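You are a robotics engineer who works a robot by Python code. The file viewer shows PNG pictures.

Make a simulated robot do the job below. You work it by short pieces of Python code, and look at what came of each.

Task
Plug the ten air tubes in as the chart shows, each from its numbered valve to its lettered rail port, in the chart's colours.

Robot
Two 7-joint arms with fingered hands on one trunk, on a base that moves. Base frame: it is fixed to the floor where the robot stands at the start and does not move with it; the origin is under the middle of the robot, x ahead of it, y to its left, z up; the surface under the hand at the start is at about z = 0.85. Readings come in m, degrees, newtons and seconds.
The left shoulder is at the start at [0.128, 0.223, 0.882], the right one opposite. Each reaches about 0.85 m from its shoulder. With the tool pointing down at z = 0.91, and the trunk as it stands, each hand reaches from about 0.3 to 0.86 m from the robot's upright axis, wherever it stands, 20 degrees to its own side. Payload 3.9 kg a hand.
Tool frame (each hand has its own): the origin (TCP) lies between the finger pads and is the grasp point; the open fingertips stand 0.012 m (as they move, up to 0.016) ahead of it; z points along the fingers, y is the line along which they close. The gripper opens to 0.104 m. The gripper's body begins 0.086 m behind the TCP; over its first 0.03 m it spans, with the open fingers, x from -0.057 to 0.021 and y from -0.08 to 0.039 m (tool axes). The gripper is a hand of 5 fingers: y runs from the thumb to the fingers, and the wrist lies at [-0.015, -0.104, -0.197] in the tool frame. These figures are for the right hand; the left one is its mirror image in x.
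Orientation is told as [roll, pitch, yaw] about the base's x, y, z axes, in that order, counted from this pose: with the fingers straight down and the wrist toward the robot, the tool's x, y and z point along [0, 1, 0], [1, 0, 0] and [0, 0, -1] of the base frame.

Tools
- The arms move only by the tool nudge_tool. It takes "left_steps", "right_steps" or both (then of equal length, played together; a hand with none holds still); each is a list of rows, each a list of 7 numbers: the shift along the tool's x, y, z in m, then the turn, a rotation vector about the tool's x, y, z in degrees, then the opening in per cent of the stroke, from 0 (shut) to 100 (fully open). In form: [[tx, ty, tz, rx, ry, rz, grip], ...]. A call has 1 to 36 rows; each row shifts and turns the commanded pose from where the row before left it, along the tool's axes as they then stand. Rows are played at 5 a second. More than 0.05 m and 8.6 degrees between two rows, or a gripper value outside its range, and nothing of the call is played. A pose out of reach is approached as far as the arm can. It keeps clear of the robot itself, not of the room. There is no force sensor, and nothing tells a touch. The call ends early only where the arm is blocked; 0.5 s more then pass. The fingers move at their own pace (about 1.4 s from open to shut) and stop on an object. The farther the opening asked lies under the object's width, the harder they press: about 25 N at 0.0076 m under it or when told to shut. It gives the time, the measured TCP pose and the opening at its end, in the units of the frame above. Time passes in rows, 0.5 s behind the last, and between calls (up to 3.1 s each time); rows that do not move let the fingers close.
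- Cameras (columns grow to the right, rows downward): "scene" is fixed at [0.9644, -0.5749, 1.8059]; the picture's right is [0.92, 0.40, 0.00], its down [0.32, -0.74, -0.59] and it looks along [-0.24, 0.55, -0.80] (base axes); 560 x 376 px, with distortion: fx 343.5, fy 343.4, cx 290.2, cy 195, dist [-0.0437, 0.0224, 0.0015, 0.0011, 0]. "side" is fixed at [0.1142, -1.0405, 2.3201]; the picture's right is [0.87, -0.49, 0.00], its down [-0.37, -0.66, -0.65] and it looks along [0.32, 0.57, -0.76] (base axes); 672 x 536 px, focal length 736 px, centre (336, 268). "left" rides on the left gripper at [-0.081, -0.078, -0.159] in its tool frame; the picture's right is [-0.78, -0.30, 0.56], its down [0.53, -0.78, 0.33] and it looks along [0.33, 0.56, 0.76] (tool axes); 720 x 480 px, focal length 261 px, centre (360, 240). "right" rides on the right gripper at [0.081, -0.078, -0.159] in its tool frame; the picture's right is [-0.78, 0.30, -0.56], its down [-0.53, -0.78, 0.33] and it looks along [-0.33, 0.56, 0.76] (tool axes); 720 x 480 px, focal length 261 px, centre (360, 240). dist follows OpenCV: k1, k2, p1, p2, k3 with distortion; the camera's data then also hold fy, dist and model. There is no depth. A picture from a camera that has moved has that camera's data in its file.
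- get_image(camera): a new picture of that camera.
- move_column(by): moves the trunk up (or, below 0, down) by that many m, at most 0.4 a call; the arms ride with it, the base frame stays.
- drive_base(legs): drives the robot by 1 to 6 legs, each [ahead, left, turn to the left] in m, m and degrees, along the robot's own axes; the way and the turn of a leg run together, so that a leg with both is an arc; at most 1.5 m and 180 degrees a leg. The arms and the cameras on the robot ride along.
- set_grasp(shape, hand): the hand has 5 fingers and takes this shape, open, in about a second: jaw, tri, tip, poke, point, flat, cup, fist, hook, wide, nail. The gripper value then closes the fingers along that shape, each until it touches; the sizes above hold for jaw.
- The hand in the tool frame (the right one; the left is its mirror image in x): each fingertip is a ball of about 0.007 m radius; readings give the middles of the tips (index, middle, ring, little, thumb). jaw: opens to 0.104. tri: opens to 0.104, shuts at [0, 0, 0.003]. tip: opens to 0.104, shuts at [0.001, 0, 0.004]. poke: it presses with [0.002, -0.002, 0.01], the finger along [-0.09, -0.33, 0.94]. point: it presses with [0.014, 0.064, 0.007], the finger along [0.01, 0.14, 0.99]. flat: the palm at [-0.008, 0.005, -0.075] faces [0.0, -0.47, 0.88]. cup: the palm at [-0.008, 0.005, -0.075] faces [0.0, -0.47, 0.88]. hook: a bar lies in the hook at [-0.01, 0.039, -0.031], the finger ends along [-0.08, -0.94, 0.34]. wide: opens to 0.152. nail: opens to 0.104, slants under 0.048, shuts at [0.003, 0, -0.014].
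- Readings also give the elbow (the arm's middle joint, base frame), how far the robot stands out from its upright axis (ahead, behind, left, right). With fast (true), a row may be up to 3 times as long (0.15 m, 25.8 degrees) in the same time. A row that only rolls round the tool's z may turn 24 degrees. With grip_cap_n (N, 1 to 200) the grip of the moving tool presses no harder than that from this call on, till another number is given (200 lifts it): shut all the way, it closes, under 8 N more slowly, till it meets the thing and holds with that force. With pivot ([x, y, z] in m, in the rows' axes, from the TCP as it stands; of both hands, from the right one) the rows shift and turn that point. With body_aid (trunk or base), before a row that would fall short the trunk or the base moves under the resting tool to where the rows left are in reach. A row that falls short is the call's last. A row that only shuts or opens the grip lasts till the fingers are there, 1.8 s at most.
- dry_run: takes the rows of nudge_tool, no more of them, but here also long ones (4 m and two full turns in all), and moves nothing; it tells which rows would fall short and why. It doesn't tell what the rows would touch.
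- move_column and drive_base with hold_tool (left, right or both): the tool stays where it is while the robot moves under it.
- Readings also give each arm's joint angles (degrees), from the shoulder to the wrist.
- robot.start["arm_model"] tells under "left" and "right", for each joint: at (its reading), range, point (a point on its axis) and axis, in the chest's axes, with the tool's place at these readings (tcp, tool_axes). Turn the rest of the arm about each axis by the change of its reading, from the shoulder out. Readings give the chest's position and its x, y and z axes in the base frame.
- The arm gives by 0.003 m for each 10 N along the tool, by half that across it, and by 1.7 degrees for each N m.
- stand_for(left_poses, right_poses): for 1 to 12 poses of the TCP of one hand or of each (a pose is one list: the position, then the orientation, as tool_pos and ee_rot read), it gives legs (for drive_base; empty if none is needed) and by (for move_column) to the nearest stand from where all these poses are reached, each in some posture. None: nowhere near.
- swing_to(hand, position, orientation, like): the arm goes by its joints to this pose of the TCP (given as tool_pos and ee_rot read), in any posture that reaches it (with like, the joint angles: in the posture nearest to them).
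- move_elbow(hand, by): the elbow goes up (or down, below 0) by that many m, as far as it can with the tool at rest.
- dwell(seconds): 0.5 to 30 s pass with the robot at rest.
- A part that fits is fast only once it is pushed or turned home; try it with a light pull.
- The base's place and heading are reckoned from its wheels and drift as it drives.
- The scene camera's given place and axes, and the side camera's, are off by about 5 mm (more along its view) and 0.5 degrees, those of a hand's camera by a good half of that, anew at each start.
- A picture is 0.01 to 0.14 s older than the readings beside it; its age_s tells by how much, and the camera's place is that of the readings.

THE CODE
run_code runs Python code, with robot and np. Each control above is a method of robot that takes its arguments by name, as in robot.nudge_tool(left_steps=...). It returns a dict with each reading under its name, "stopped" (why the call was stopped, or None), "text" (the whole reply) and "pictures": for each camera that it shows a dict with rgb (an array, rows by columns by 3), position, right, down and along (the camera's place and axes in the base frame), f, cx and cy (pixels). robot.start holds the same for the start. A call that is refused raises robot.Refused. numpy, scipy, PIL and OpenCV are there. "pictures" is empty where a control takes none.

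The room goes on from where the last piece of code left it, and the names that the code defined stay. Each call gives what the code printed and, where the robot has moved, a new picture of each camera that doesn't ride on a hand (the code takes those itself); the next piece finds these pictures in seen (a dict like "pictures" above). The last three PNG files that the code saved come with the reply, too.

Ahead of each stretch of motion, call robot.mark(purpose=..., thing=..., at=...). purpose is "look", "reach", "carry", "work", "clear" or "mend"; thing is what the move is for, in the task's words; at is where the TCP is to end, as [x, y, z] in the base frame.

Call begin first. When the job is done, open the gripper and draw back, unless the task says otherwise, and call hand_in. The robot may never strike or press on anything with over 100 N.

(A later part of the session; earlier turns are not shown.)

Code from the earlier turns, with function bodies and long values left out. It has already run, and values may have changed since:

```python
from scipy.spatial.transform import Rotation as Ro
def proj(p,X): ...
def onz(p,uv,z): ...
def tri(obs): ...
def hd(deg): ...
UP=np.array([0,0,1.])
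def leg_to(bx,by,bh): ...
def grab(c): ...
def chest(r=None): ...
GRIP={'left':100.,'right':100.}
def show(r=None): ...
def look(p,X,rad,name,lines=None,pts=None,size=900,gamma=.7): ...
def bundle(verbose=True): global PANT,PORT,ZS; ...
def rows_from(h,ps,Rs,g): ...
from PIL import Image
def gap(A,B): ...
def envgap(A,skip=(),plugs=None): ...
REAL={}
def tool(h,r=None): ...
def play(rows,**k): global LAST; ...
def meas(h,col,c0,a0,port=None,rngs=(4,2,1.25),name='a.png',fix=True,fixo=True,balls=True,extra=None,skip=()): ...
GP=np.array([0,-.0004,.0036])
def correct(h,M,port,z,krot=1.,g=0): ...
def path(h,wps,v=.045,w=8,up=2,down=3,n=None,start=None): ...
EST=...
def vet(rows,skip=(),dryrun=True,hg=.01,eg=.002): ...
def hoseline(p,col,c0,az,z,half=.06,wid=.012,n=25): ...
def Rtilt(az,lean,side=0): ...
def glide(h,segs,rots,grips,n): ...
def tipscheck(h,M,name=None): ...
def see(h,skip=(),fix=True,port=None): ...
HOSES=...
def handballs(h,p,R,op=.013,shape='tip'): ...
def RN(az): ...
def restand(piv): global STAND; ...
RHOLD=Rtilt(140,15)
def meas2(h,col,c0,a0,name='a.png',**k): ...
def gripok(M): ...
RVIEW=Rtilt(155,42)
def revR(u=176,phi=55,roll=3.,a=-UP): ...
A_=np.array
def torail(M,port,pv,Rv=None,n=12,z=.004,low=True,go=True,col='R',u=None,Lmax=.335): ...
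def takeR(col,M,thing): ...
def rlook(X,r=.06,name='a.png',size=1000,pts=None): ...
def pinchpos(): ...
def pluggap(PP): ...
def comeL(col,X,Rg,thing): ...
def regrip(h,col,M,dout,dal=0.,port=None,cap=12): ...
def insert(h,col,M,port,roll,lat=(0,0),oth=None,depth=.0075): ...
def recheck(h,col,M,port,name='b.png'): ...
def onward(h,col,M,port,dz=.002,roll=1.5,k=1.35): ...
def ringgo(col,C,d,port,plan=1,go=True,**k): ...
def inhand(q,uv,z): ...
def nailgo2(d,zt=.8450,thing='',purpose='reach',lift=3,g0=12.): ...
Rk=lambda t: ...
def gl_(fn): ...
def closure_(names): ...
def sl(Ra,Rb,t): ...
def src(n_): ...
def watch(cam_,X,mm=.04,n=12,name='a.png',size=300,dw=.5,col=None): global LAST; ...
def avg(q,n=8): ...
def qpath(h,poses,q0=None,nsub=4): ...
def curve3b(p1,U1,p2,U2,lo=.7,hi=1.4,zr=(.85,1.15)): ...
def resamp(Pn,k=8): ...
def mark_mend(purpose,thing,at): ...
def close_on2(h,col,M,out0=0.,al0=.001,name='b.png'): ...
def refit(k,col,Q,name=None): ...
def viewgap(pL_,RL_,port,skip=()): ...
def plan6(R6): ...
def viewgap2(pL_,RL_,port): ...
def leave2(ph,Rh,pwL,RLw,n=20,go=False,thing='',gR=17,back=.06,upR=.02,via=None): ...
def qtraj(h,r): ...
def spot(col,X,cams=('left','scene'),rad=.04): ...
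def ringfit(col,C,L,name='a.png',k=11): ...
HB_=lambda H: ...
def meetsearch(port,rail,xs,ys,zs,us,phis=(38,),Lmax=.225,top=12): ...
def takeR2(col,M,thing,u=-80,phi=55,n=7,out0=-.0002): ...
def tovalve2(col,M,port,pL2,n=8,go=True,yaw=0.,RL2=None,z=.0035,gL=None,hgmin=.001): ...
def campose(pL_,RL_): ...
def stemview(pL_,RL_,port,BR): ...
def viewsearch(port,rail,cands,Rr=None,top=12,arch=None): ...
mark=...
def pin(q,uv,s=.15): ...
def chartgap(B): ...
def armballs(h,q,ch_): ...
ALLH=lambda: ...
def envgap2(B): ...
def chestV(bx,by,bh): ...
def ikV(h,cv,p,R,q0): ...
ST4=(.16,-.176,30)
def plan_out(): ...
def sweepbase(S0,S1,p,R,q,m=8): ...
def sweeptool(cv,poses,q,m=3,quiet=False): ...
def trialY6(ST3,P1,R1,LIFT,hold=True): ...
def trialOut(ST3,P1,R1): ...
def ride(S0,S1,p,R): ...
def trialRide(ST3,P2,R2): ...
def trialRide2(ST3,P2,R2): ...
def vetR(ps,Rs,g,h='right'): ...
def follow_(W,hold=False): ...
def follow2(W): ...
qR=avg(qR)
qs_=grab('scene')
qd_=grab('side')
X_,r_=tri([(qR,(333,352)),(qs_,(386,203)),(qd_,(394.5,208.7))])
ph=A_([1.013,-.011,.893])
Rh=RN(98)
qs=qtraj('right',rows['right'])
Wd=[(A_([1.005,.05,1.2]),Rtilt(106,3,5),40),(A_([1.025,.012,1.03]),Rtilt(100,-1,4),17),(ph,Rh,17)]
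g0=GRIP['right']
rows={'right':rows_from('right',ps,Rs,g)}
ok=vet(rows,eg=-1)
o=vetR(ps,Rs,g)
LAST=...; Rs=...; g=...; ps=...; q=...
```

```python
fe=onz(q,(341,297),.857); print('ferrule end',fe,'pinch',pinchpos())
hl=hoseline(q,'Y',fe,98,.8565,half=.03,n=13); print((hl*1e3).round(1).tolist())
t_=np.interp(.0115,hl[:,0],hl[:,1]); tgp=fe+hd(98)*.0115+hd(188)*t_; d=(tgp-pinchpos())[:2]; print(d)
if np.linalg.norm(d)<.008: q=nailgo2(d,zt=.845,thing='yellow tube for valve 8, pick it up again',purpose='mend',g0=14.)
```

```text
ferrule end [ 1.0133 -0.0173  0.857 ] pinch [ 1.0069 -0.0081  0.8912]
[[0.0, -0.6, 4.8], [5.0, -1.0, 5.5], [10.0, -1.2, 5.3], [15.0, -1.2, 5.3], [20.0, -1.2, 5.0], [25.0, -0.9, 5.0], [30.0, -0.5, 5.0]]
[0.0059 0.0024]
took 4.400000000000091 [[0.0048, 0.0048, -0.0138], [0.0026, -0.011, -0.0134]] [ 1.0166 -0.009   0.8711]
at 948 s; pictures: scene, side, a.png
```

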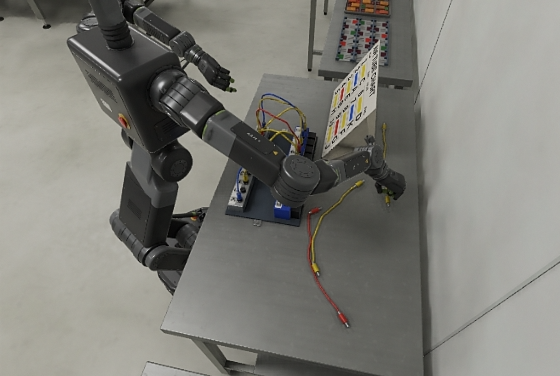

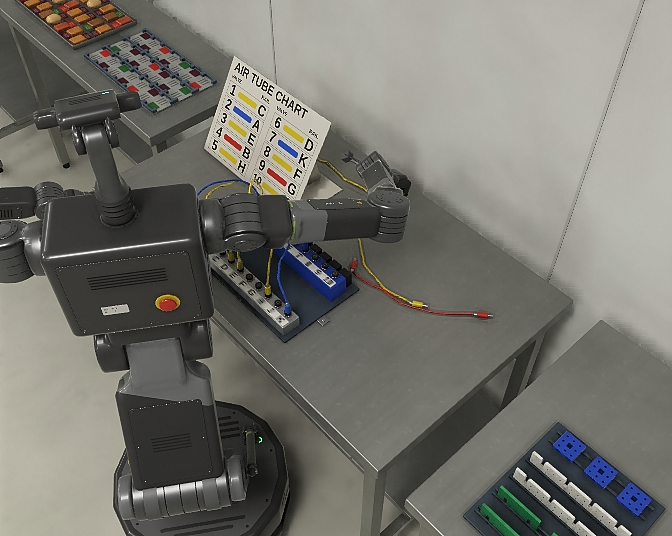

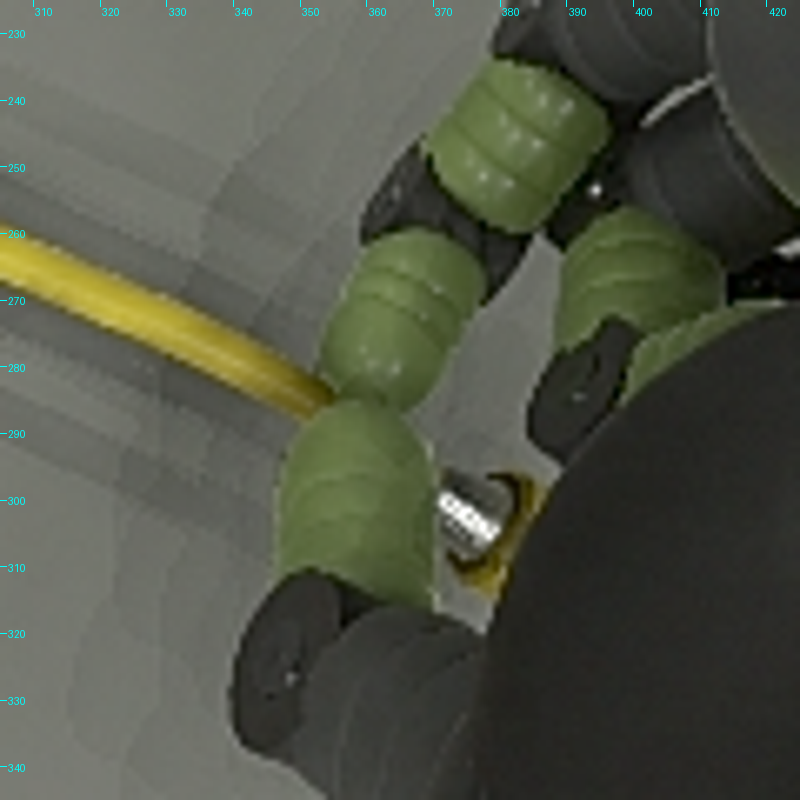

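```python
Rh=tool('right')[1]
W3=[(A_([1.022,.0,.97]),Rtilt(98,0,2),0),(A_([1.018,.04,1.10]),Rtilt(101,2,5),0),(A_([1.005,.06,1.2]),Rtilt(105,6,4),0),(A_([.98,.055,1.265]),Rtilt(110,11),0),(A_([.94,.035,1.295]),Rtilt(115,15),0)]
ps,Rs,g=path('right',W3,v=.034,w=6,up=3,down=6); rows={'right':rows_from('right',ps,Rs,0.)}
ok=vet(rows,eg=-1); o=vetR(ps,Rs,14)
if ok and o[:,1:3].min()>.02 and o[:,4].max()<85:
    mark('carry','yellow tube for valve 8, lift it free',ps[-1]); play(rows); EST['right']=None; show()
    print(np.array(LAST['right_fingertips'])[[0,4]].tolist()); qR=see('right',fix=False); Image.fromarray(qR['rgb']).resize((1080,720)).save('a.png')
```

```text
19 rows; hands gap 0.505 at 0 env {'right': (0.011, 0)}
  right margin 14.0 joint 6 jump 6.0 min|q6| 48.0 err 0.0002 end [70, 76, -20, 87, 68, -101, 35] row max 0.032 3.5
  hoses 0.141 chart hand/arm 0.033 0.112 table 0.014 q2 max 79.0 q6 min 49.0
left: p [0.4058 0.2681 1.0296] open 0.046 q [81.0, 56.4, -108.1, 132.7, 62.3, -10.2, -58.0] elbow [-0.055  0.399  1.237]
right: p [0.9383 0.034  1.295 ] open 0.0 q [68.1, 77.7, -19.9, 88.1, 69.5, -99.8, 35.8] elbow [ 0.756 -0.239  1.263]
t 953.1 stopped None chest z 1.2713
[[0.0048, 0.0048, -0.0138], [0.0026, -0.011, -0.0134]]
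at 953 s; pictures: scene, side, a.png
```

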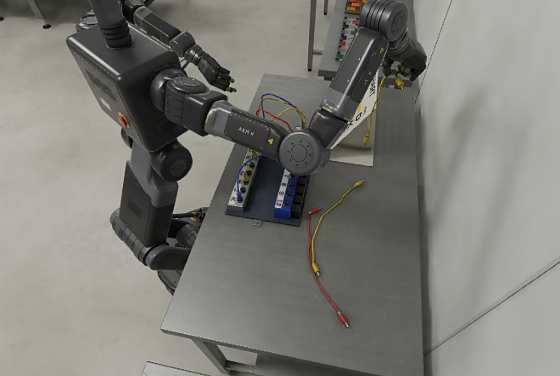

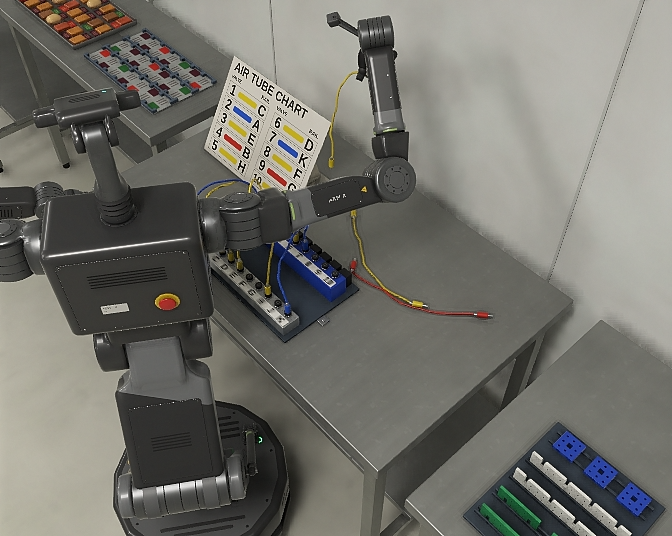

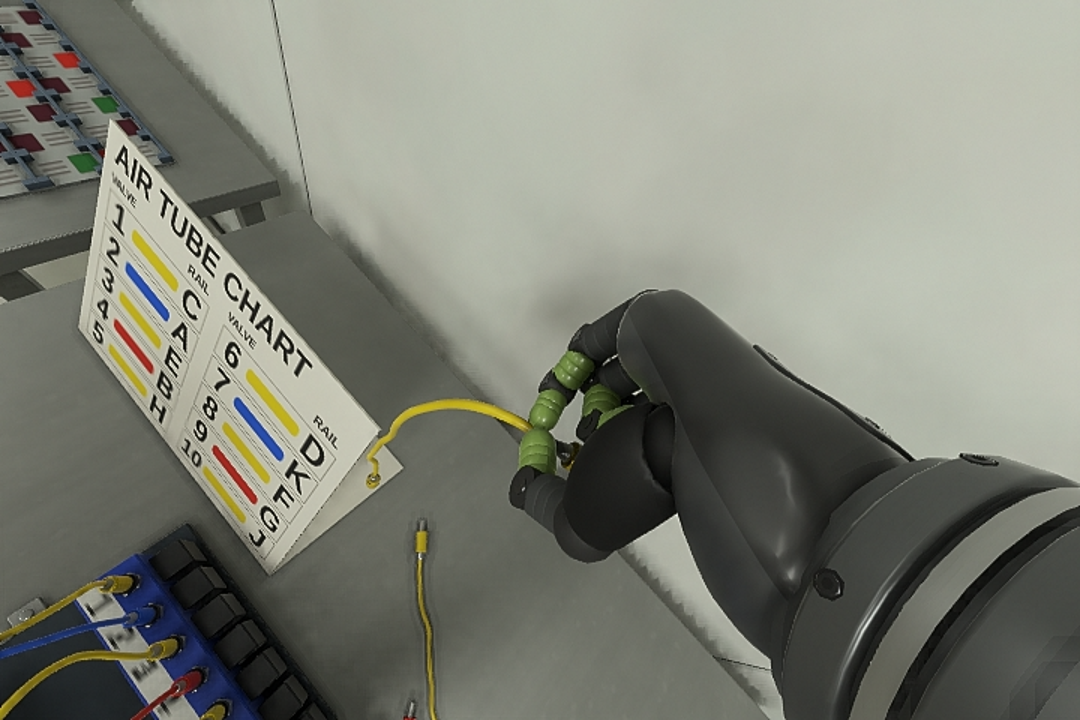

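```python
pe_,Re_=ride((.25,-.03,58.7),ST4,*tool('right')); lg=leg_to(*ST4); print(lg,pe_)
mark('carry','yellow tube for valve 8',pe_)
LAST=robot.drive_base(legs=[lg]); EST['right']=EST['left']=None; print(LAST['stopped'],LAST['robot x, y, heading']); show()
print(np.array(LAST['right_fingertips'])[[0,4]].tolist())
restand((.16,-.176))
qR=see('right',fix=False); qL=see('left',fix=False); print(qR['n'],qR['shift'],qL['n'],qL['shift']); Image.fromarray(qR['rgb']).resize((1080,720)).save('a.png')
```

```text
[-0.16795615743086395, -0.04110736907165984, -28.78474912133164] [ 0.7944 -0.4504  1.295 ]
None [0.1943, -0.1411, 42.2]
left: p [0.437  0.006  1.0299] open 0.046 q [81.0, 56.4, -108.1, 132.7, 62.3, -10.2, -58.0] elbow [0.097 0.345 1.234]
right: p [ 0.7899 -0.459   1.296 ] open 0.0 q [67.7, 77.9, -19.8, 88.3, 69.7, -99.4, 35.9] elbow [ 0.495 -0.61   1.261]
t 956.1 stopped None chest z 1.2724
[[0.0048, 0.0048, -0.0138], [0.0026, -0.011, -0.0134]]
stand 3 [8, 4] [-0.0044  0.0031 -0.0077] -> [-0.0024  0.0063 -0.0074 -0.0005 -0.0016  0.001   0.0005  0.0016  0.0005]
4 [0.3516 1.1007 0.1478] 8 [-0.7004 -1.6101  1.1926]
at 958 s; pictures: scene, side, a.png
```

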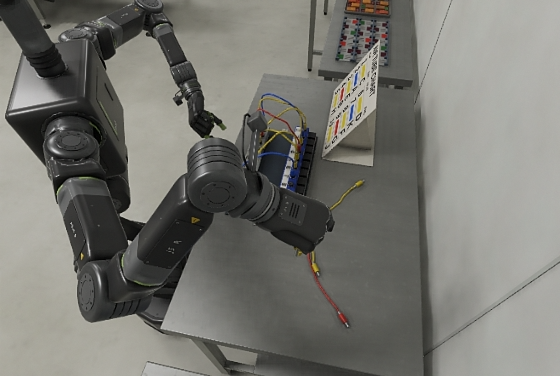

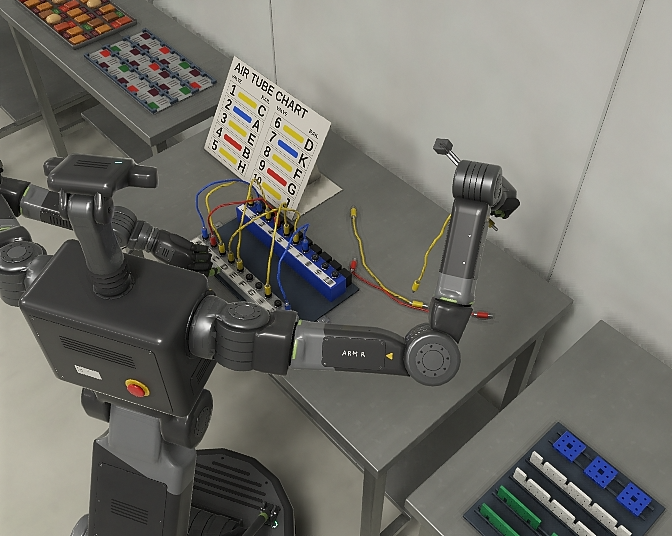

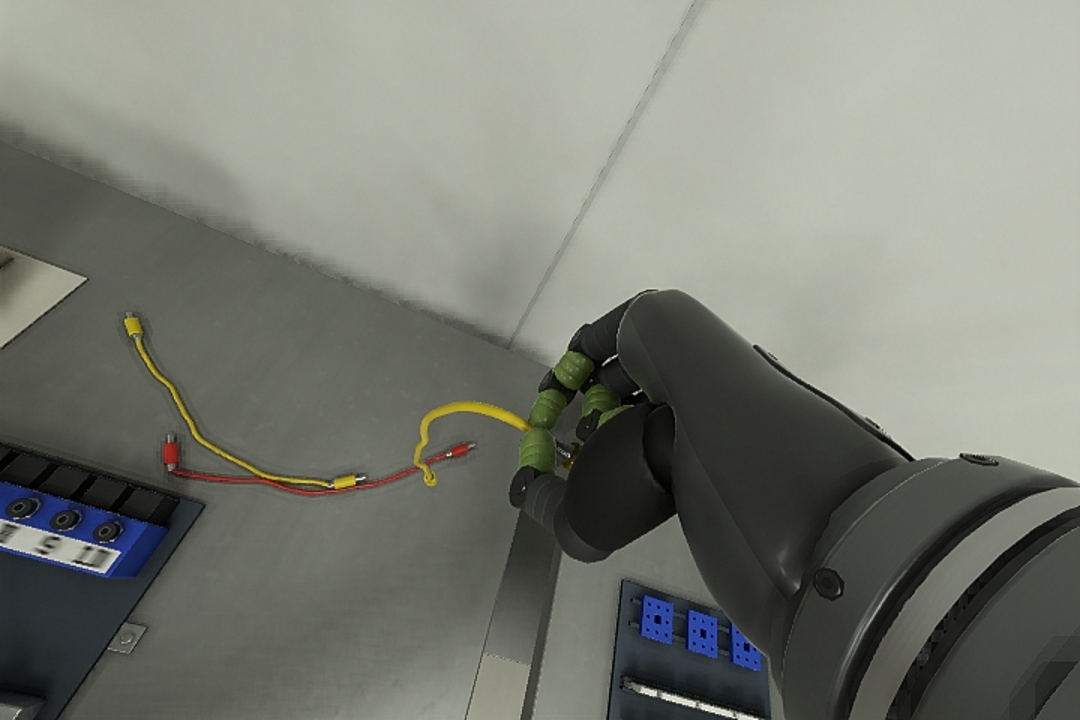

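```python
EST['right']=EST['left']=None
W=[(A_([.63,-.37,1.31]),Rtilt(112,15),0),(A_([.545,-.24,1.315]),Rtilt(132,15),0),(A_([.533,-.12,1.312]),RHOLD,0),(A_([.54,-.041,1.307]),RHOLD,0)]
ps,Rs,g=path('right',W,v=.03,w=6,up=6,down=6); rows={'right':rows_from('right',ps,Rs,0.)}
ok=vet(rows); o=vetR(ps,Rs,14); print(qtraj('right',rows['right'])[::3].round()); print(pluggap([p+R@RHOLD.T@A_([-.056,.046,-.312]) for p,R in zip(ps,Rs)]))
if ok and o[:,4].max()<90:
    mark('carry','yellow tube, hanging plug to the left hand',ps[-1]); play(rows); EST['right']=None; show()
    LAST=robot.dwell(seconds=8)
    qL=see('left',fix=False); qR=see('right',fix=False); Image.fromarray(qL['rgb']).resize((1080,720)).save('a.png'); Image.fromarray(qR['rgb']).resize((1080,720)).save('b.png')
```

```text
24 rows; hands gap 0.217 at 23 env {'right': (0.363, 23)}
  right margin 6.0 joint 6 jump 8.0 min|q6| 90.0 err 0.0001 end [88, 31, -42, 111, 80, -103, 57] row max 0.032 4.2
  hoses 0.238 chart hand/arm 0.429 0.548 table 0.435 q2 max 96.0 q6 min 90.0
[[  68.   77.  -20.   88.   70.  -99.   36.]
 [  62.   84.  -17.   95.   79.  -98.   37.]
 [  58.   95.  -16.  107.   97.  -91.   37.]
 [  61.   91.  -12.  117.  104.  -95.   40.]
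 [  75.   69.  -15.  124.  102. -108.   51.]
 [  83.   53.  -26.  123.   97. -108.   56.]
 [  87.   39.  -35.  118.   88. -106.   57.]
 [  88.   32.  -41.  112.   82. -104.   57.]]
[0.345, 0.338, 0.326, 0.307, 0.284, 0.257, 0.228, 0.201, 0.176, 0.152, 0.127, 0.104, 0.084, 0.069, 0.056, 0.051, 0.056, 0.068, 0.067, 0.072, 0.08, 0.08, 0.074, 0.072]
at 961 s; pictures: scene, side
```

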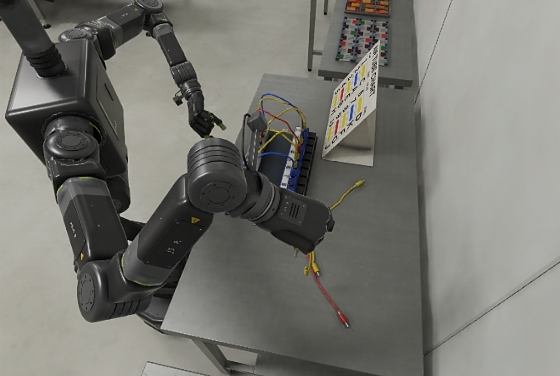

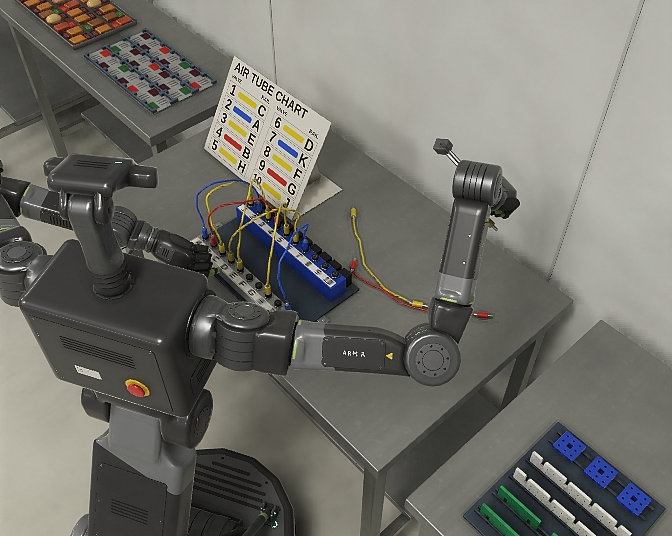

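```python
best=[]
for a1,l1,y1 in ((112,15,-.33),(125,12,-.33),(125,8,-.31),(135,12,-.32)):
  for a2 in (135,145):
    W=[(A_([.68,y1,1.305]),Rtilt(a1,l1),0),(A_([.565,-.24,1.312]),Rtilt(a2,14),0),(A_([.533,-.13,1.312]),RHOLD,0),(A_([.54,-.041,1.307]),RHOLD,0)]
    ps,Rs,g=path('right',W,v=.03,w=6,up=6,down=6); r=rows_from('right',ps,Rs,0.); qs=qtraj('right',r); pg=min(pluggap([p+R@RHOLD.T@A_([-.056,.046,-.312]) for p,R in zip(ps,Rs)]))
    best.append((qs[:,1].max().round(),qs[:,5].min().round(),pg,len(r),a1,l1,y1,a2,r,ps))
best.sort(key=lambda x:x[0])
for b_ in best: print(b_[:8])
c=[b_ for b_ in best if b_[1]>-114 and b_[2]>.04][0]; rows={'right':c[8]}
if vet(rows) and c[0]<90:
    mark('carry','yellow tube, hanging plug to the left hand',c[9][-1]); play(rows); EST['right']=None; show()
    LAST=robot.dwell(seconds=8)
    qL=see('left',fix=False); qR=see('right',fix=False); Image.fromarray(qL['rgb']).resize((1080,720)).save('a.png'); Image.fromarray(qR['rgb']).resize((1080,720)).save('b.png')
```

```text
(np.float64(77.0), np.float64(-109.0), 0.045, 24, 112, 15, -0.33, 135)
(np.float64(77.0), np.float64(-108.0), 0.049, 24, 112, 15, -0.33, 145)
(np.float64(77.0), np.float64(-108.0), 0.045, 25, 125, 12, -0.33, 135)
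(np.float64(77.0), np.float64(-107.0), 0.05, 25, 125, 12, -0.33, 145)
(np.float64(77.0), np.float64(-110.0), 0.045, 24, 125, 8, -0.31, 135)
(np.float64(77.0), np.float64(-109.0), 0.05, 24, 125, 8, -0.31, 145)
(np.float64(77.0), np.float64(-108.0), 0.045, 26, 135, 12, -0.32, 135)
(np.float64(77.0), np.float64(-107.0), 0.05, 26, 135, 12, -0.32, 145)
24 rows; hands gap 0.217 at 23 env {'right': (0.363, 23)}
  right margin 6.0 joint 6 jump 5.0 min|q6| 99.0 err 0.0001 end [88, 30, -41, 111, 80, -104, 57] row max 0.031 4.5
left: p [0.4373 0.0105 1.0291] open 0.046 q [79.6, 56.2, -107.9, 132.0, 61.2, -9.9, -58.1] elbow [0.097 0.351 1.235]
right: p [ 0.5388 -0.0394  1.3064] open 0.0 q [92.2, 35.4, -48.6, 112.8, 84.2, -96.8, 58.7] elbow [ 0.602 -0.384  1.303]
t 970.5 stopped None chest z 1.2774
at 979 s; pictures: scene, side, a.png, b.png
```

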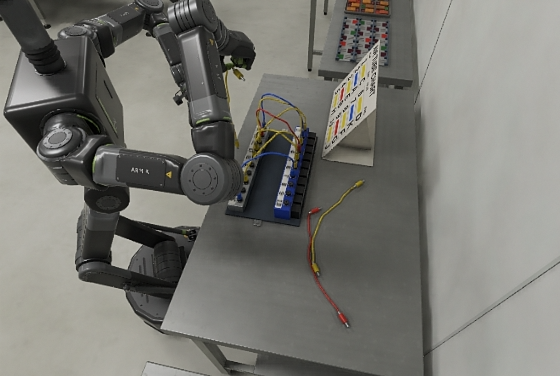

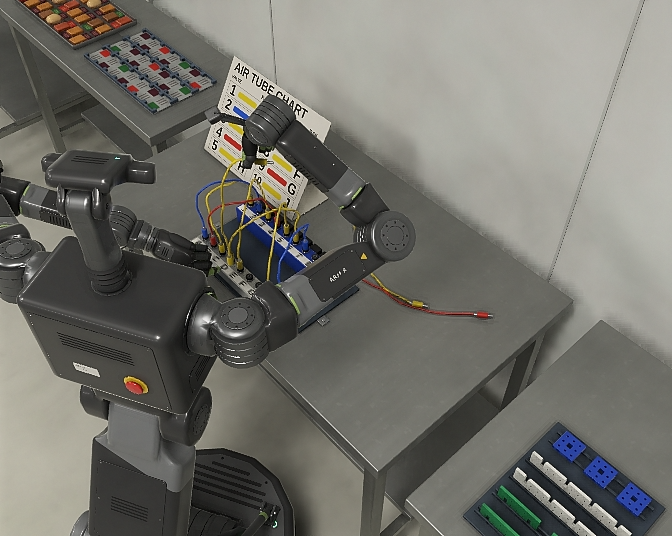

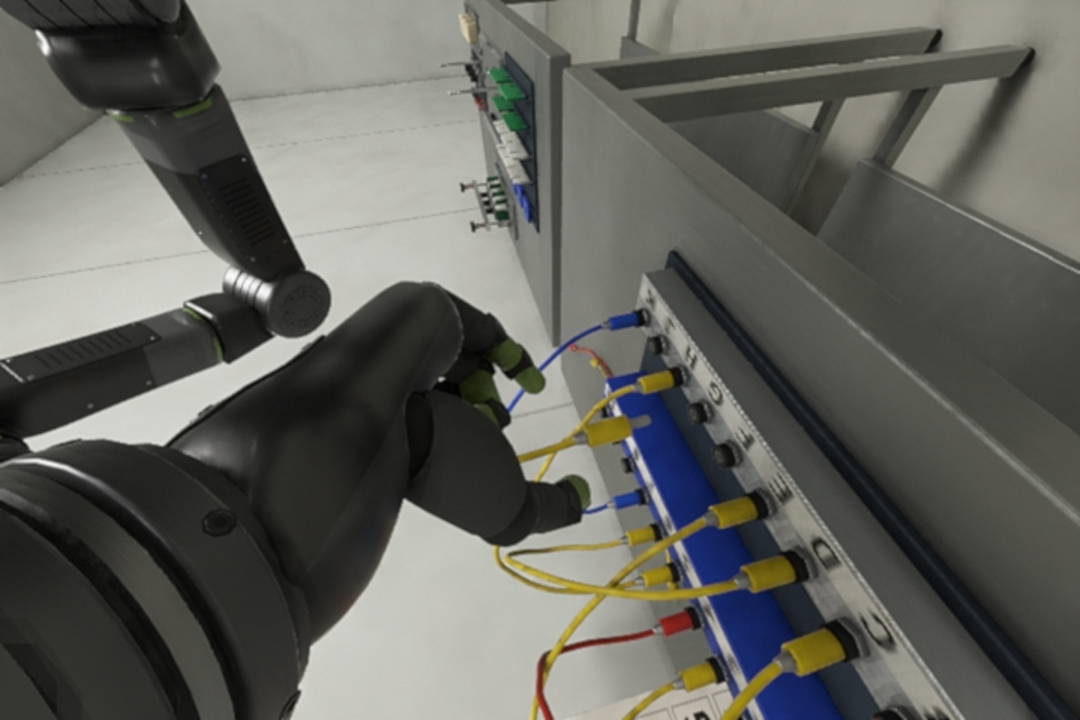

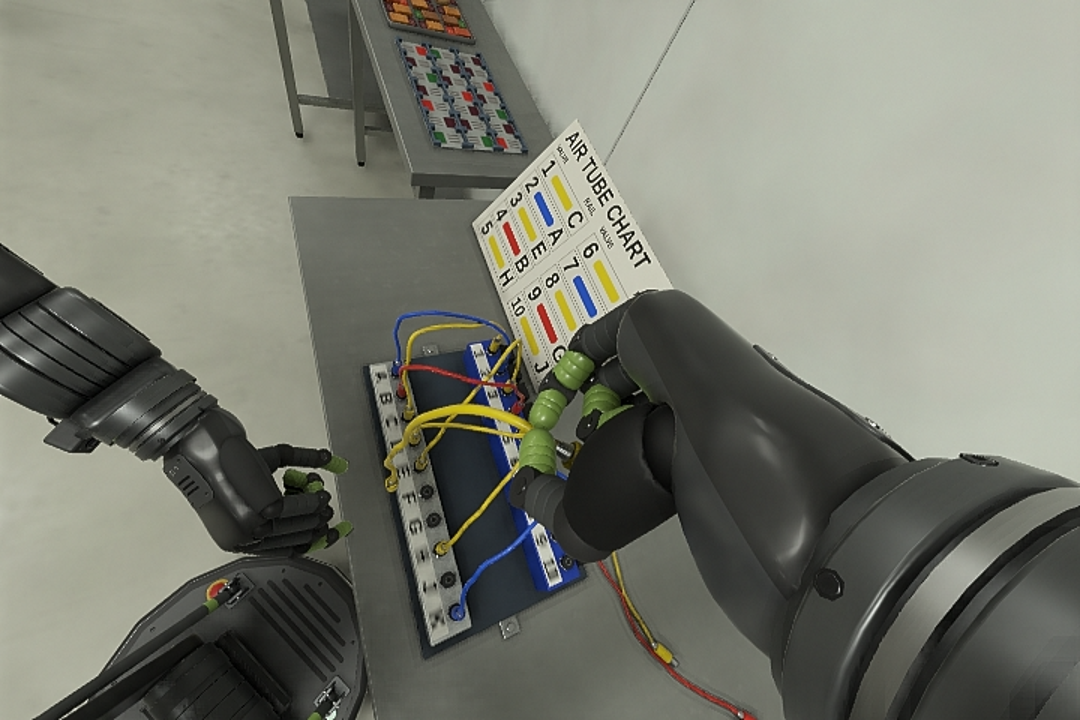

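```python
X,r_=tri([(qL,(606/1.5,431/1.5)),(qR,(392/1.5,484/1.5))]); print(X,r_)
LAST=robot.dwell(seconds=5)
M=meas2('left','Y',X,-UP)
```

```text
[ 0.4837 -0.0018  0.9911] [ 0.4612  5.8369 -1.9919 10.0308]
fit [0.4852 0.0038 0.99  ] [-0.103  0.071 -0.992] [[76, 43, 0], [16, 0, 0]] [[-0.27, 0.15, None], [-0.04, None, None]]
left in hand: c [-5.2 -0.3 63.2] a [-0.87  -0.115  0.479] phi 61.2 | outward 49.7 along 33.1
cams [(8, [-1.6, -2.3, 0.7]), (12, [-0.8, 0.3, 0.3])] open 0.046
fit [0.4797 0.0017 0.9909] [-0.06   0.045 -0.997] [[76, 42, 0], [27, 0, 3]] [[-0.24, 0.2, None], [0.11, None, 0.28]]
moved [-5.5 -2.1  1. ]
left in hand: c [-6.4  1.1 60.8] a [-0.86  -0.104  0.499] phi 59.9 | outward 46.3 along 33.9
at 990 s; pictures: scene, side, a.png
```

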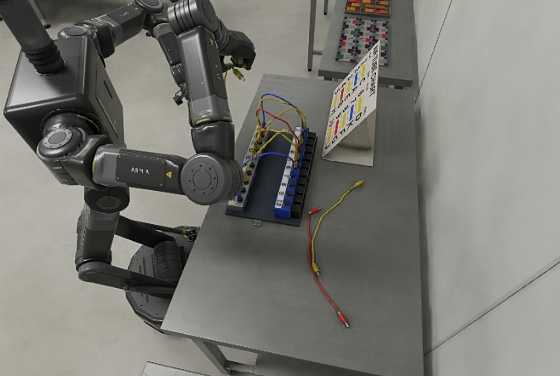

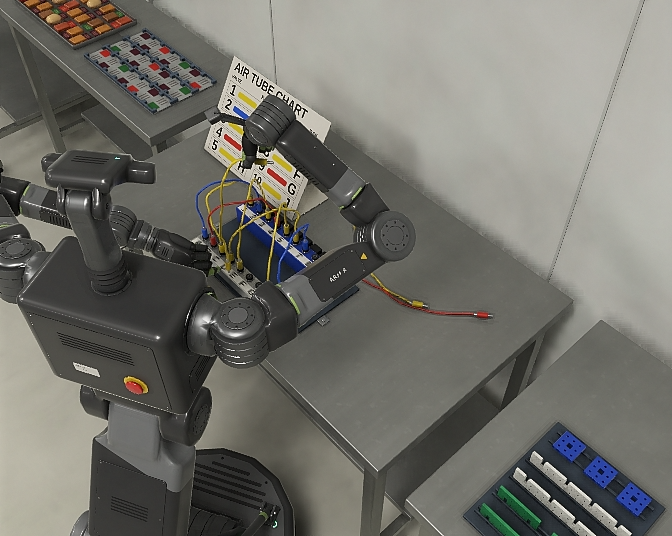

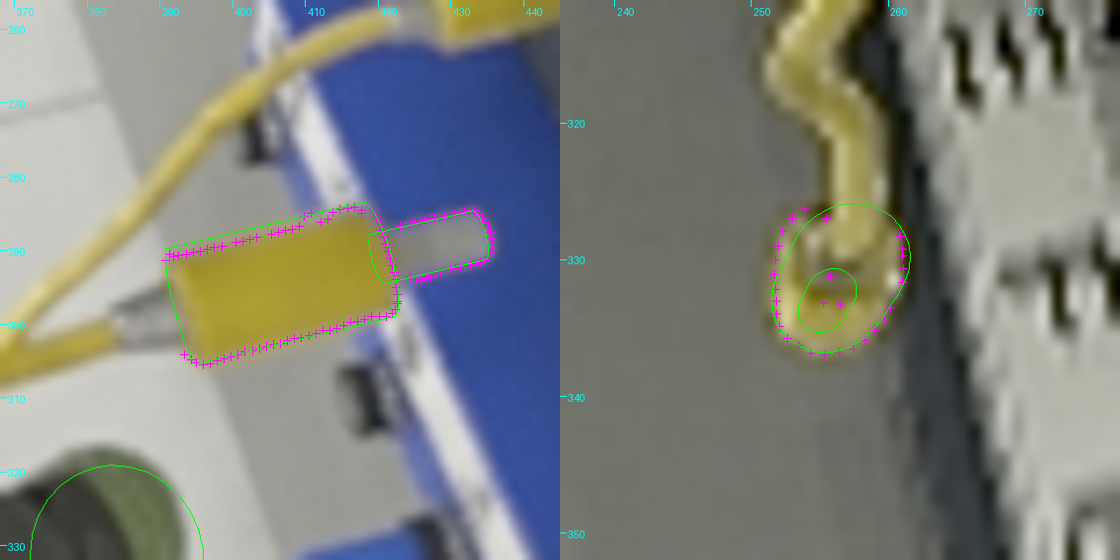

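```python
LAST=robot.dwell(seconds=6)
a_=A_([-.05,.04,-.998]); a_/=np.linalg.norm(a_)
M=comeL('Y',A_([.482,.0025,.9905]),revR(175,a=a_),'yellow tube, plug for port F')
```

```text
8 rows; hands gap 0.215 at 1 env {'left': (0.069, 5)}
  left margin 12.0 joint 4 jump 3.0 min|q6| 10.0 err 0.0001 end [76, 47, -106, 122, 60, -13, -56] row max 0.016 1.0
fit [0.4864 0.0006 0.9902] [ 0.064 -0.064 -0.996] [[63, 39, 0], [27, 0, 2]] [[-0.02, -0.01, None], [-0.19, None, 0.03]]
left in hand: c [ 2.2 -0.7  8.6] a [-0.742  0.042  0.669] phi 48.0 | outward 5.2 along 1.7
cams [(10, [-2.8, -2.4, 0.5]), (12, [-0.7, 0.4, 0.3])] open 0.0216
fit [0.4882 0.0006 0.9892] [ 0.044 -0.013 -0.999] [[62, 35, 0], [26, 0, 2]] [[-0.04, -0.05, None], [-0.1, None, -1.09]]
moved [ 1.9 -0.  -1. ]
left in hand: c [ 2.4 -0.8  9.6] a [-0.751  0.017  0.66 ] phi 48.7 | outward 6.1 along 2.2
tip [ 0.3 19.7  5. ] 6.89 [29, 19]
tip [ -0.5 -16.4   1.9] 7.9 [23, 23]
plug outward of index, thumb [4.8 7.7] along [1.1 3.2] y -3.7
at 1002 s; pictures: scene, side, a.png
```

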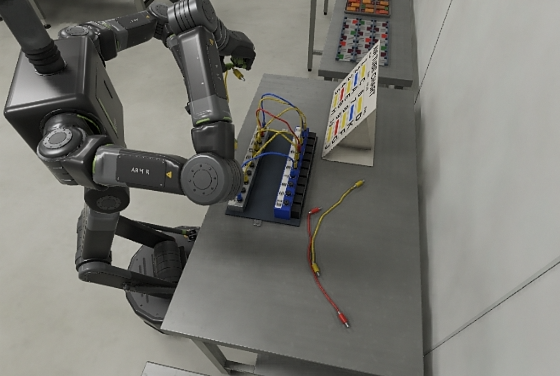

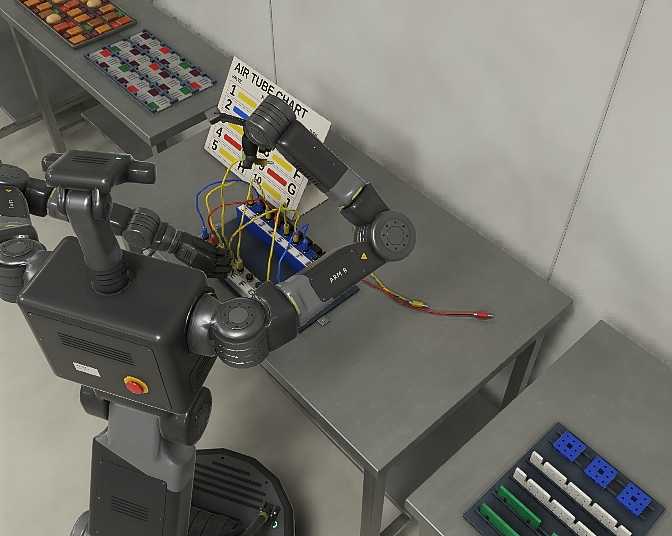

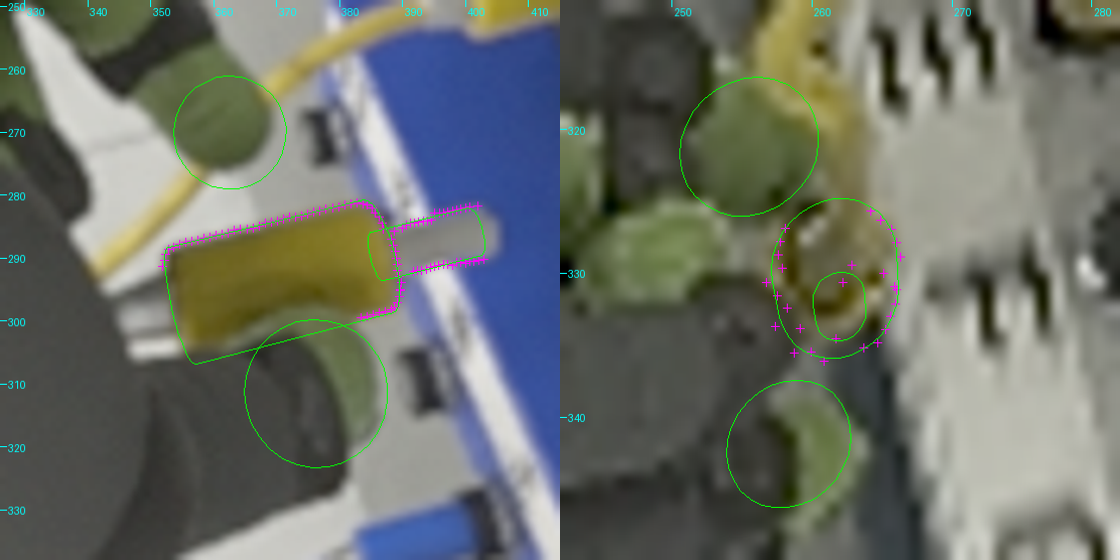

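```python
LAST=robot.dwell(seconds=3)
S_=[]
for i in range(3):
    M=meas('left','Y',M['c'],M['a'],name=None,rngs=(5,3,2,1.25)); S_.append(M['c'])
    if i<2: LAST=robot.dwell(seconds=.5)
print(A_(S_))
```

```text
fit [0.4865 0.0024 0.9901] [ 0.07  -0.029 -0.997] [[61, 38, 0], [24, 0, 5]] [[-0.05, -0.21, None], [-0.0, None, 0.65]]
left in hand: c [ 1.7 -2.6  8.2] a [-0.741  0.007  0.672] phi 47.8 | outward 4.6 along 1.8
cams [(10, [-2.5, -2.4, 0.5]), (12, [-0.7, 0.5, 0.2])] open 0.0216
fit [0.487  0.0022 0.99  ] [ 0.053 -0.019 -0.998] [[61, 44, 0], [26, 0, 0]] [[-0.06, -0.13, None], [-0.19, None, None]]
left in hand: c [ 1.9 -2.4  8.6] a [-0.752 -0.002  0.659] phi 48.8 | outward 5.0 along 1.9
cams [(10, [-2.5, -2.4, 0.5]), (12, [-0.7, 0.4, 0.3])] open 0.0216
fit [0.4869 0.0022 0.99  ] [ 0.064 -0.025 -0.998] [[61, 39, 0], [25, 0, 1]] [[-0.06, -0.21, None], [-0.09, None, -0.49]]
left in hand: c [ 1.9 -2.4  8.6] a [-0.745  0.003  0.667] phi 48.1 | outward 5.0 along 1.9
cams [(10, [-2.6, -2.4, 0.5]), (13, [-0.6, 0.2, 0.3])] open 0.0216
[[0.4865 0.0024 0.9901]
 [0.487  0.0022 0.99  ]
 [0.4869 0.0022 0.99  ]]
at 1006 s; pictures: scene, side
```

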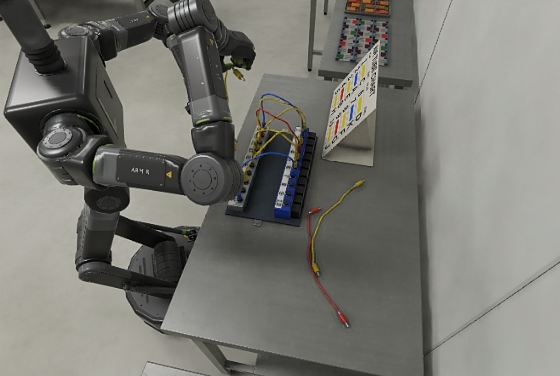

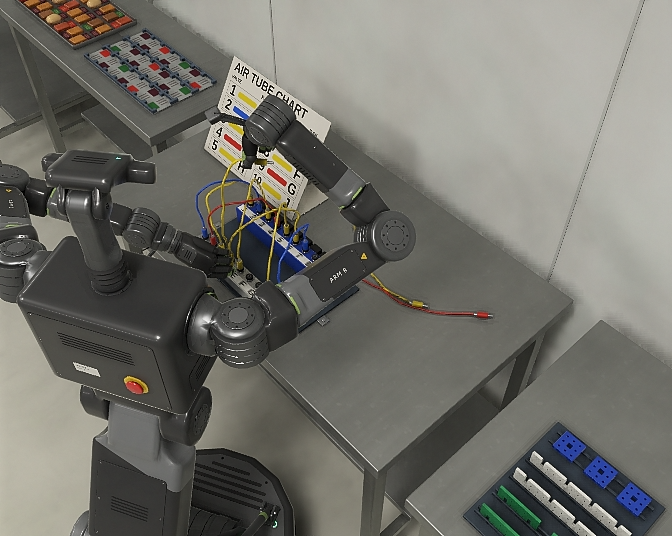

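```python
a_=A_([.04,-.01,-1.]); a_/=np.linalg.norm(a_); Rg=revR(175,a=a_); c_=np.mean(S_,0); see('left',fix=True)
nn=np.cross(a_,Rg[:,1]); nn*=np.sign(nn@Rg[:,2]); pe=c_+nn*.0003-a_*.001-Rg@GP-Rg[:,1]*.0006; pa,Ra=tool('left')
rows={'left':glide('left',[(pe-pa,0,3,1.5)],[(Rg,0,3,1.5)],[(4,19)],4)+[[0,0,0,0,0,0,0.]]}
if vet(rows):
    play(rows,grip_cap_n=12); M=meas('left','Y',c_,a_,name='b.png'); print(gripok(M)); tipscheck('left',M,None)
```

```text
5 rows; hands gap 0.223 at 0 env {'left': (0.067, 2)}
  left margin 21.0 joint 4 jump 4.0 min|q6| 7.0 err 0.0001 end [71, 48, -104, 121, 55, -7, -57] row max 0.003 3.3
fit [0.4856 0.0011 0.9903] [ 0.04  -0.011 -0.999] [[22, 33, 0], [15, 0, 0]] [[0.0, 0.09, None], [-0.11, None, None]]
left in hand: c [-1.2  1.5  3. ] a [-0.82  -0.048  0.571] phi 55.2 | outward -1.2 along 0.5
cams [(8, [-1.5, -1.8, 0.4]), (14, [-0.6, -0.1, 0.6])] open 0.0097
True
tip [ 0.6 14.8  5.1] 6.9 [7, 23]
tip [ 0.9 -8.4  4.7] 7.9 [23, 11]
plug outward of index, thumb [-2.8 -2.6] along [0.9 0.2] y -2.4
at 1008 s; pictures: scene, side, b.png
```

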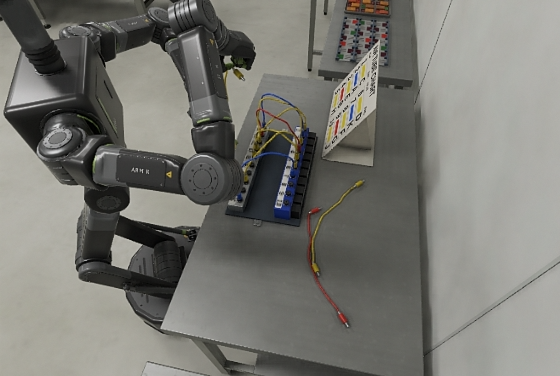

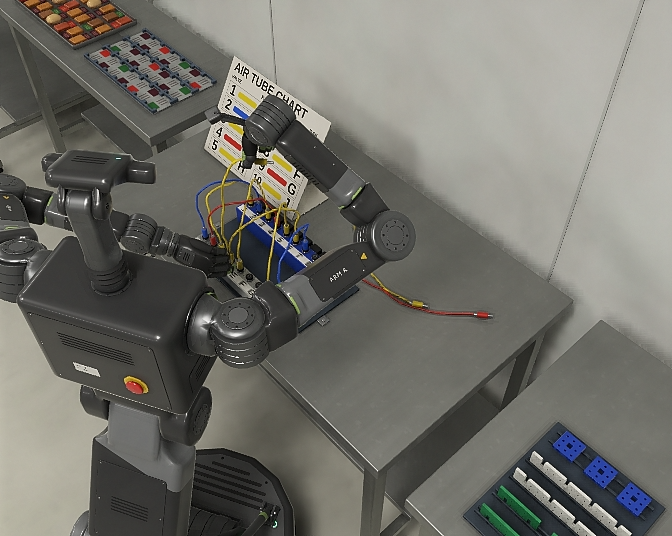

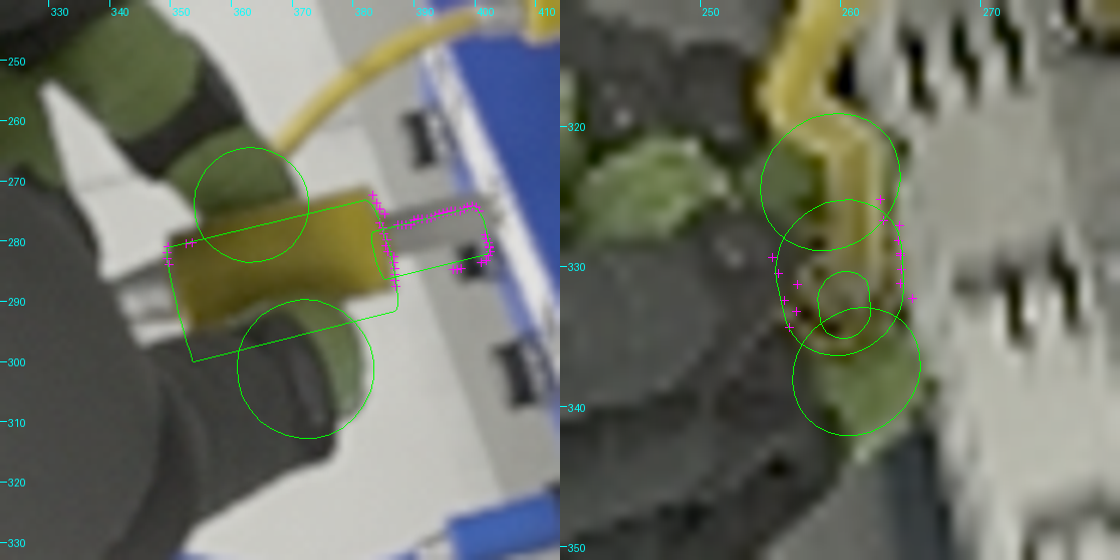

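```python
M=meas('left','Y',M['c']+A_([-.0005,-.0018,0]),M['a'],name='b.png',rngs=(4,3,2,1.25)); print(gripok(M))
for pv in [(.72,-.085,1.18),(.70,-.075,1.195)]:
    pv=A_(pv); print(pv,np.linalg.norm(pv-PORT['F']-UP*.032).round(3)); torail(M,'F',pv,col='Y',n=13,Lmax=.34,go=False)
    C_=curve3b if False else None
print(src('guess'))
```

```text
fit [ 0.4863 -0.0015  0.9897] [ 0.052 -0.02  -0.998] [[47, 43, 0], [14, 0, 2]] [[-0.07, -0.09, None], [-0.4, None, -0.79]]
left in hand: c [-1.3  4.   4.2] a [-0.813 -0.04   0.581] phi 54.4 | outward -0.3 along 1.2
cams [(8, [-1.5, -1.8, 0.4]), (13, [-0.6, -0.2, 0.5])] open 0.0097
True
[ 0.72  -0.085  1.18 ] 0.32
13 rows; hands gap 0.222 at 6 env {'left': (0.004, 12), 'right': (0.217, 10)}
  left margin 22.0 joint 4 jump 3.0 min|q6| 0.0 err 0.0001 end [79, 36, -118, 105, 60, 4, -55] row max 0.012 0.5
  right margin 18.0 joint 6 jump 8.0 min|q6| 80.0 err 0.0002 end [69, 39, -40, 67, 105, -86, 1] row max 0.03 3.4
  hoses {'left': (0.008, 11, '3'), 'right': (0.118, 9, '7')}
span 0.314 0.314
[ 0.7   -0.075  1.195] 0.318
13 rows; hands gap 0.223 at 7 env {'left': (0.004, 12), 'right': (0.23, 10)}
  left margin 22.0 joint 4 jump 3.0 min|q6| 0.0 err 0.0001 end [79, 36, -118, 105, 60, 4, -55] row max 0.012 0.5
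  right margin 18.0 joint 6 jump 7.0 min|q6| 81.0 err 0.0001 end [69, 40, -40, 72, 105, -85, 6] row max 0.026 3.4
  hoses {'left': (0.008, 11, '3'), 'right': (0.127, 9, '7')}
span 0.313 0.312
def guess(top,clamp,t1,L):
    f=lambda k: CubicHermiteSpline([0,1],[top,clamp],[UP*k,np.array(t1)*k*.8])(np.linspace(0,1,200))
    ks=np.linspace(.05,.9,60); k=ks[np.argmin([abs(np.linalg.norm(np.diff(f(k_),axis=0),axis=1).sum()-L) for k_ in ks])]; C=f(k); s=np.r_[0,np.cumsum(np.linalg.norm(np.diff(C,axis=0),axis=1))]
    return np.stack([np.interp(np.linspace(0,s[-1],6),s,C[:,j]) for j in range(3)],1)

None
at 1008 s; pictures: scene, side, b.png
```

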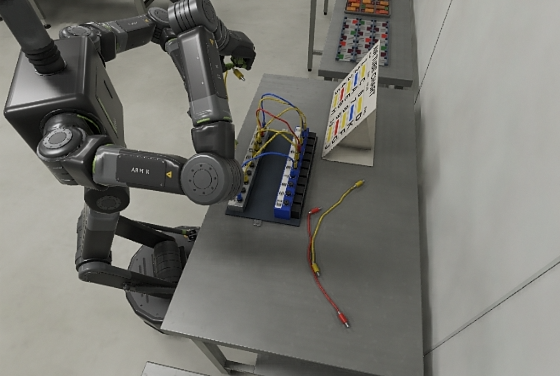

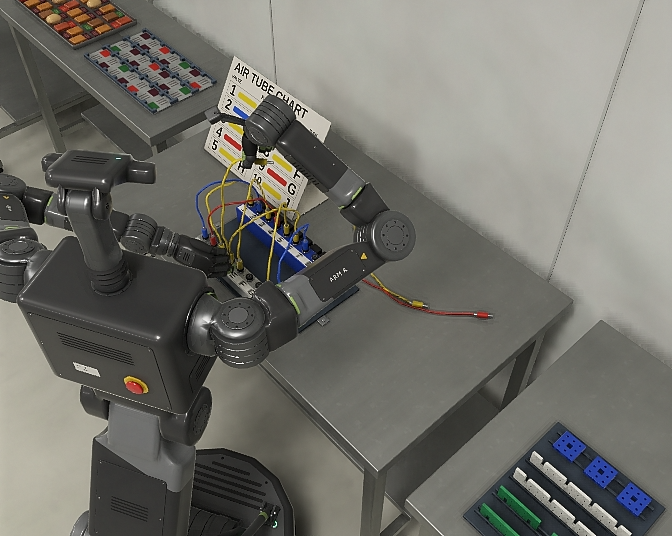

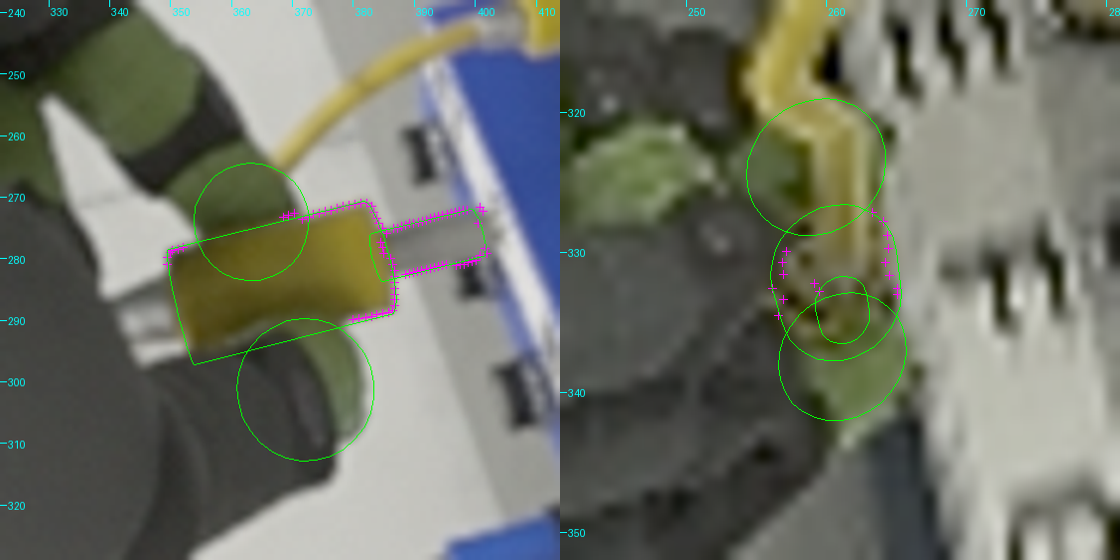

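```python
def viewgapH(q0,pose0,p_,R_,port):
    p0,R0=pose0; q_=dict(q0); T_=R_@R0.T; q_['position']=p_+T_@(q0['position']-p0)
    for k_ in('right','down','along'): q_[k_]=T_@q0[k_]
    ax=PORT[port]+np.outer(np.linspace(-.003,.04,8),UP); uv=proj(q_,ax); dp=np.linalg.norm(ax-q_['position'],axis=1).min(); out={}
    for k_,H in HOSES.items():
        dh=np.linalg.norm(H-q_['position'],axis=1); m_=(dh<dp)&((H-q_['position'])@q_['along']>.02)
        if m_.any(): out[k_]=round(float((np.linalg.norm(proj(q_,H[m_])[:,None]-uv[None],axis=2).min(1)-261*.0025/dh[m_]-5).min()))
    return {k:v for k,v in out.items() if v<15},uv[0].round()
qR=M['Q'][1]; poseR=REAL['right']
for pv in [(.70,-.075,1.165),(.70,-.04,1.17),(.70,-.11,1.15),(.68,-.13,1.155),(.72,-.02,1.16),(.72,-.06,1.15),(.68,-.05,1.18),(.69,-.0,1.18)]:
    pv=A_(pv); print(pv,np.linalg.norm(pv-PORT['F']-UP*.032).round(3),*viewgapH(qR,poseR,pv,RVIEW,'F'))
pe,Re,_=correct('left',M,'F',.004,krot=1.)
for yaw in (-6,0,4,8,12):
    Y_=Ro.from_rotvec(UP*np.radians(yaw)).as_matrix(); p_=PORT['F']+Y_@(pe-PORT['F']); R_=Y_@Re; R6=Ro.from_rotvec(np.cross(R_[:,1],UP)*np.radians(6)).as_matrix()@R_
    print(yaw,[round(envgap(handballs('left',p_-UP*dz,r_)),4) for dz,r_ in((0,R_),(.017,R_),(.017,R6))],round(gap(handballs('left',p_-UP*.01,R_),ALLH()),3),qpath('left',[tool('left'),(p_,R_),(p_-UP*.017,R6)]).tolist())
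```

```text
[ 0.7   -0.075  1.165] 0.294 {'5': -6} [274. 335.]
[ 0.7  -0.04  1.17] 0.29 {'5': -2} [274. 357.]
[ 0.7  -0.11  1.15] 0.294 {'5': -6, '7': 4} [273. 312.]
[ 0.68  -0.13   1.155] 0.296 {'5': -5, '7': 2} [285. 301.]
[ 0.72 -0.02  1.16] 0.292 {'5': -6} [258. 370.]
[ 0.72 -0.06  1.15] 0.291 {'5': -5} [258. 343.]
[ 0.68 -0.05  1.18] 0.29 {'5': 1} [288. 350.]
[ 0.69 -0.    1.18] 0.29 {'5': 6} [281. 384.]
-6 [np.float64(0.0032), np.float64(0.0015), np.float64(0.0011)] 0.006 [[91.0, 28.0, -135.0, 101.0, 60.0, 18.0, -48.0, 0.0], [88.0, 26.0, -138.0, 96.0, 58.0, 27.0, -43.0, 0.2]]
0 [np.float64(0.0045), np.float64(0.003), np.float64(0.0027)] 0.008 [[79.0, 36.0, -118.0, 105.0, 61.0, 4.0, -56.0, 0.0], [80.0, 33.0, -125.0, 100.0, 60.0, 16.0, -50.0, 0.0]]
4 [np.float64(0.0055), np.float64(0.0042), np.float64(0.0039)] 0.009 [[66.0, 39.0, -103.0, 107.0, 55.0, -7.0, -56.0, 0.0], [70.0, 37.0, -112.0, 102.0, 58.0, 6.0, -54.0, 0.0]]
8 [np.float64(0.0057), np.float64(0.0055), np.float64(0.0052)] 0.01 [[56.0, 40.0, -91.0, 109.0, 46.0, -15.0, -52.0, 0.0], [58.0, 40.0, -97.0, 105.0, 51.0, -3.0, -53.0, 0.0]]
12 [np.float64(0.006), np.float64(0.006), np.float64(0.0063)] 0.012 [[48.0, 39.0, -82.0, 111.0, 38.0, -21.0, -47.0, 0.0], [48.0, 40.0, -85.0, 107.0, 41.0, -11.0, -48.0, 0.0]]
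at 1008 s; pictures: none, as the robot has not moved
```

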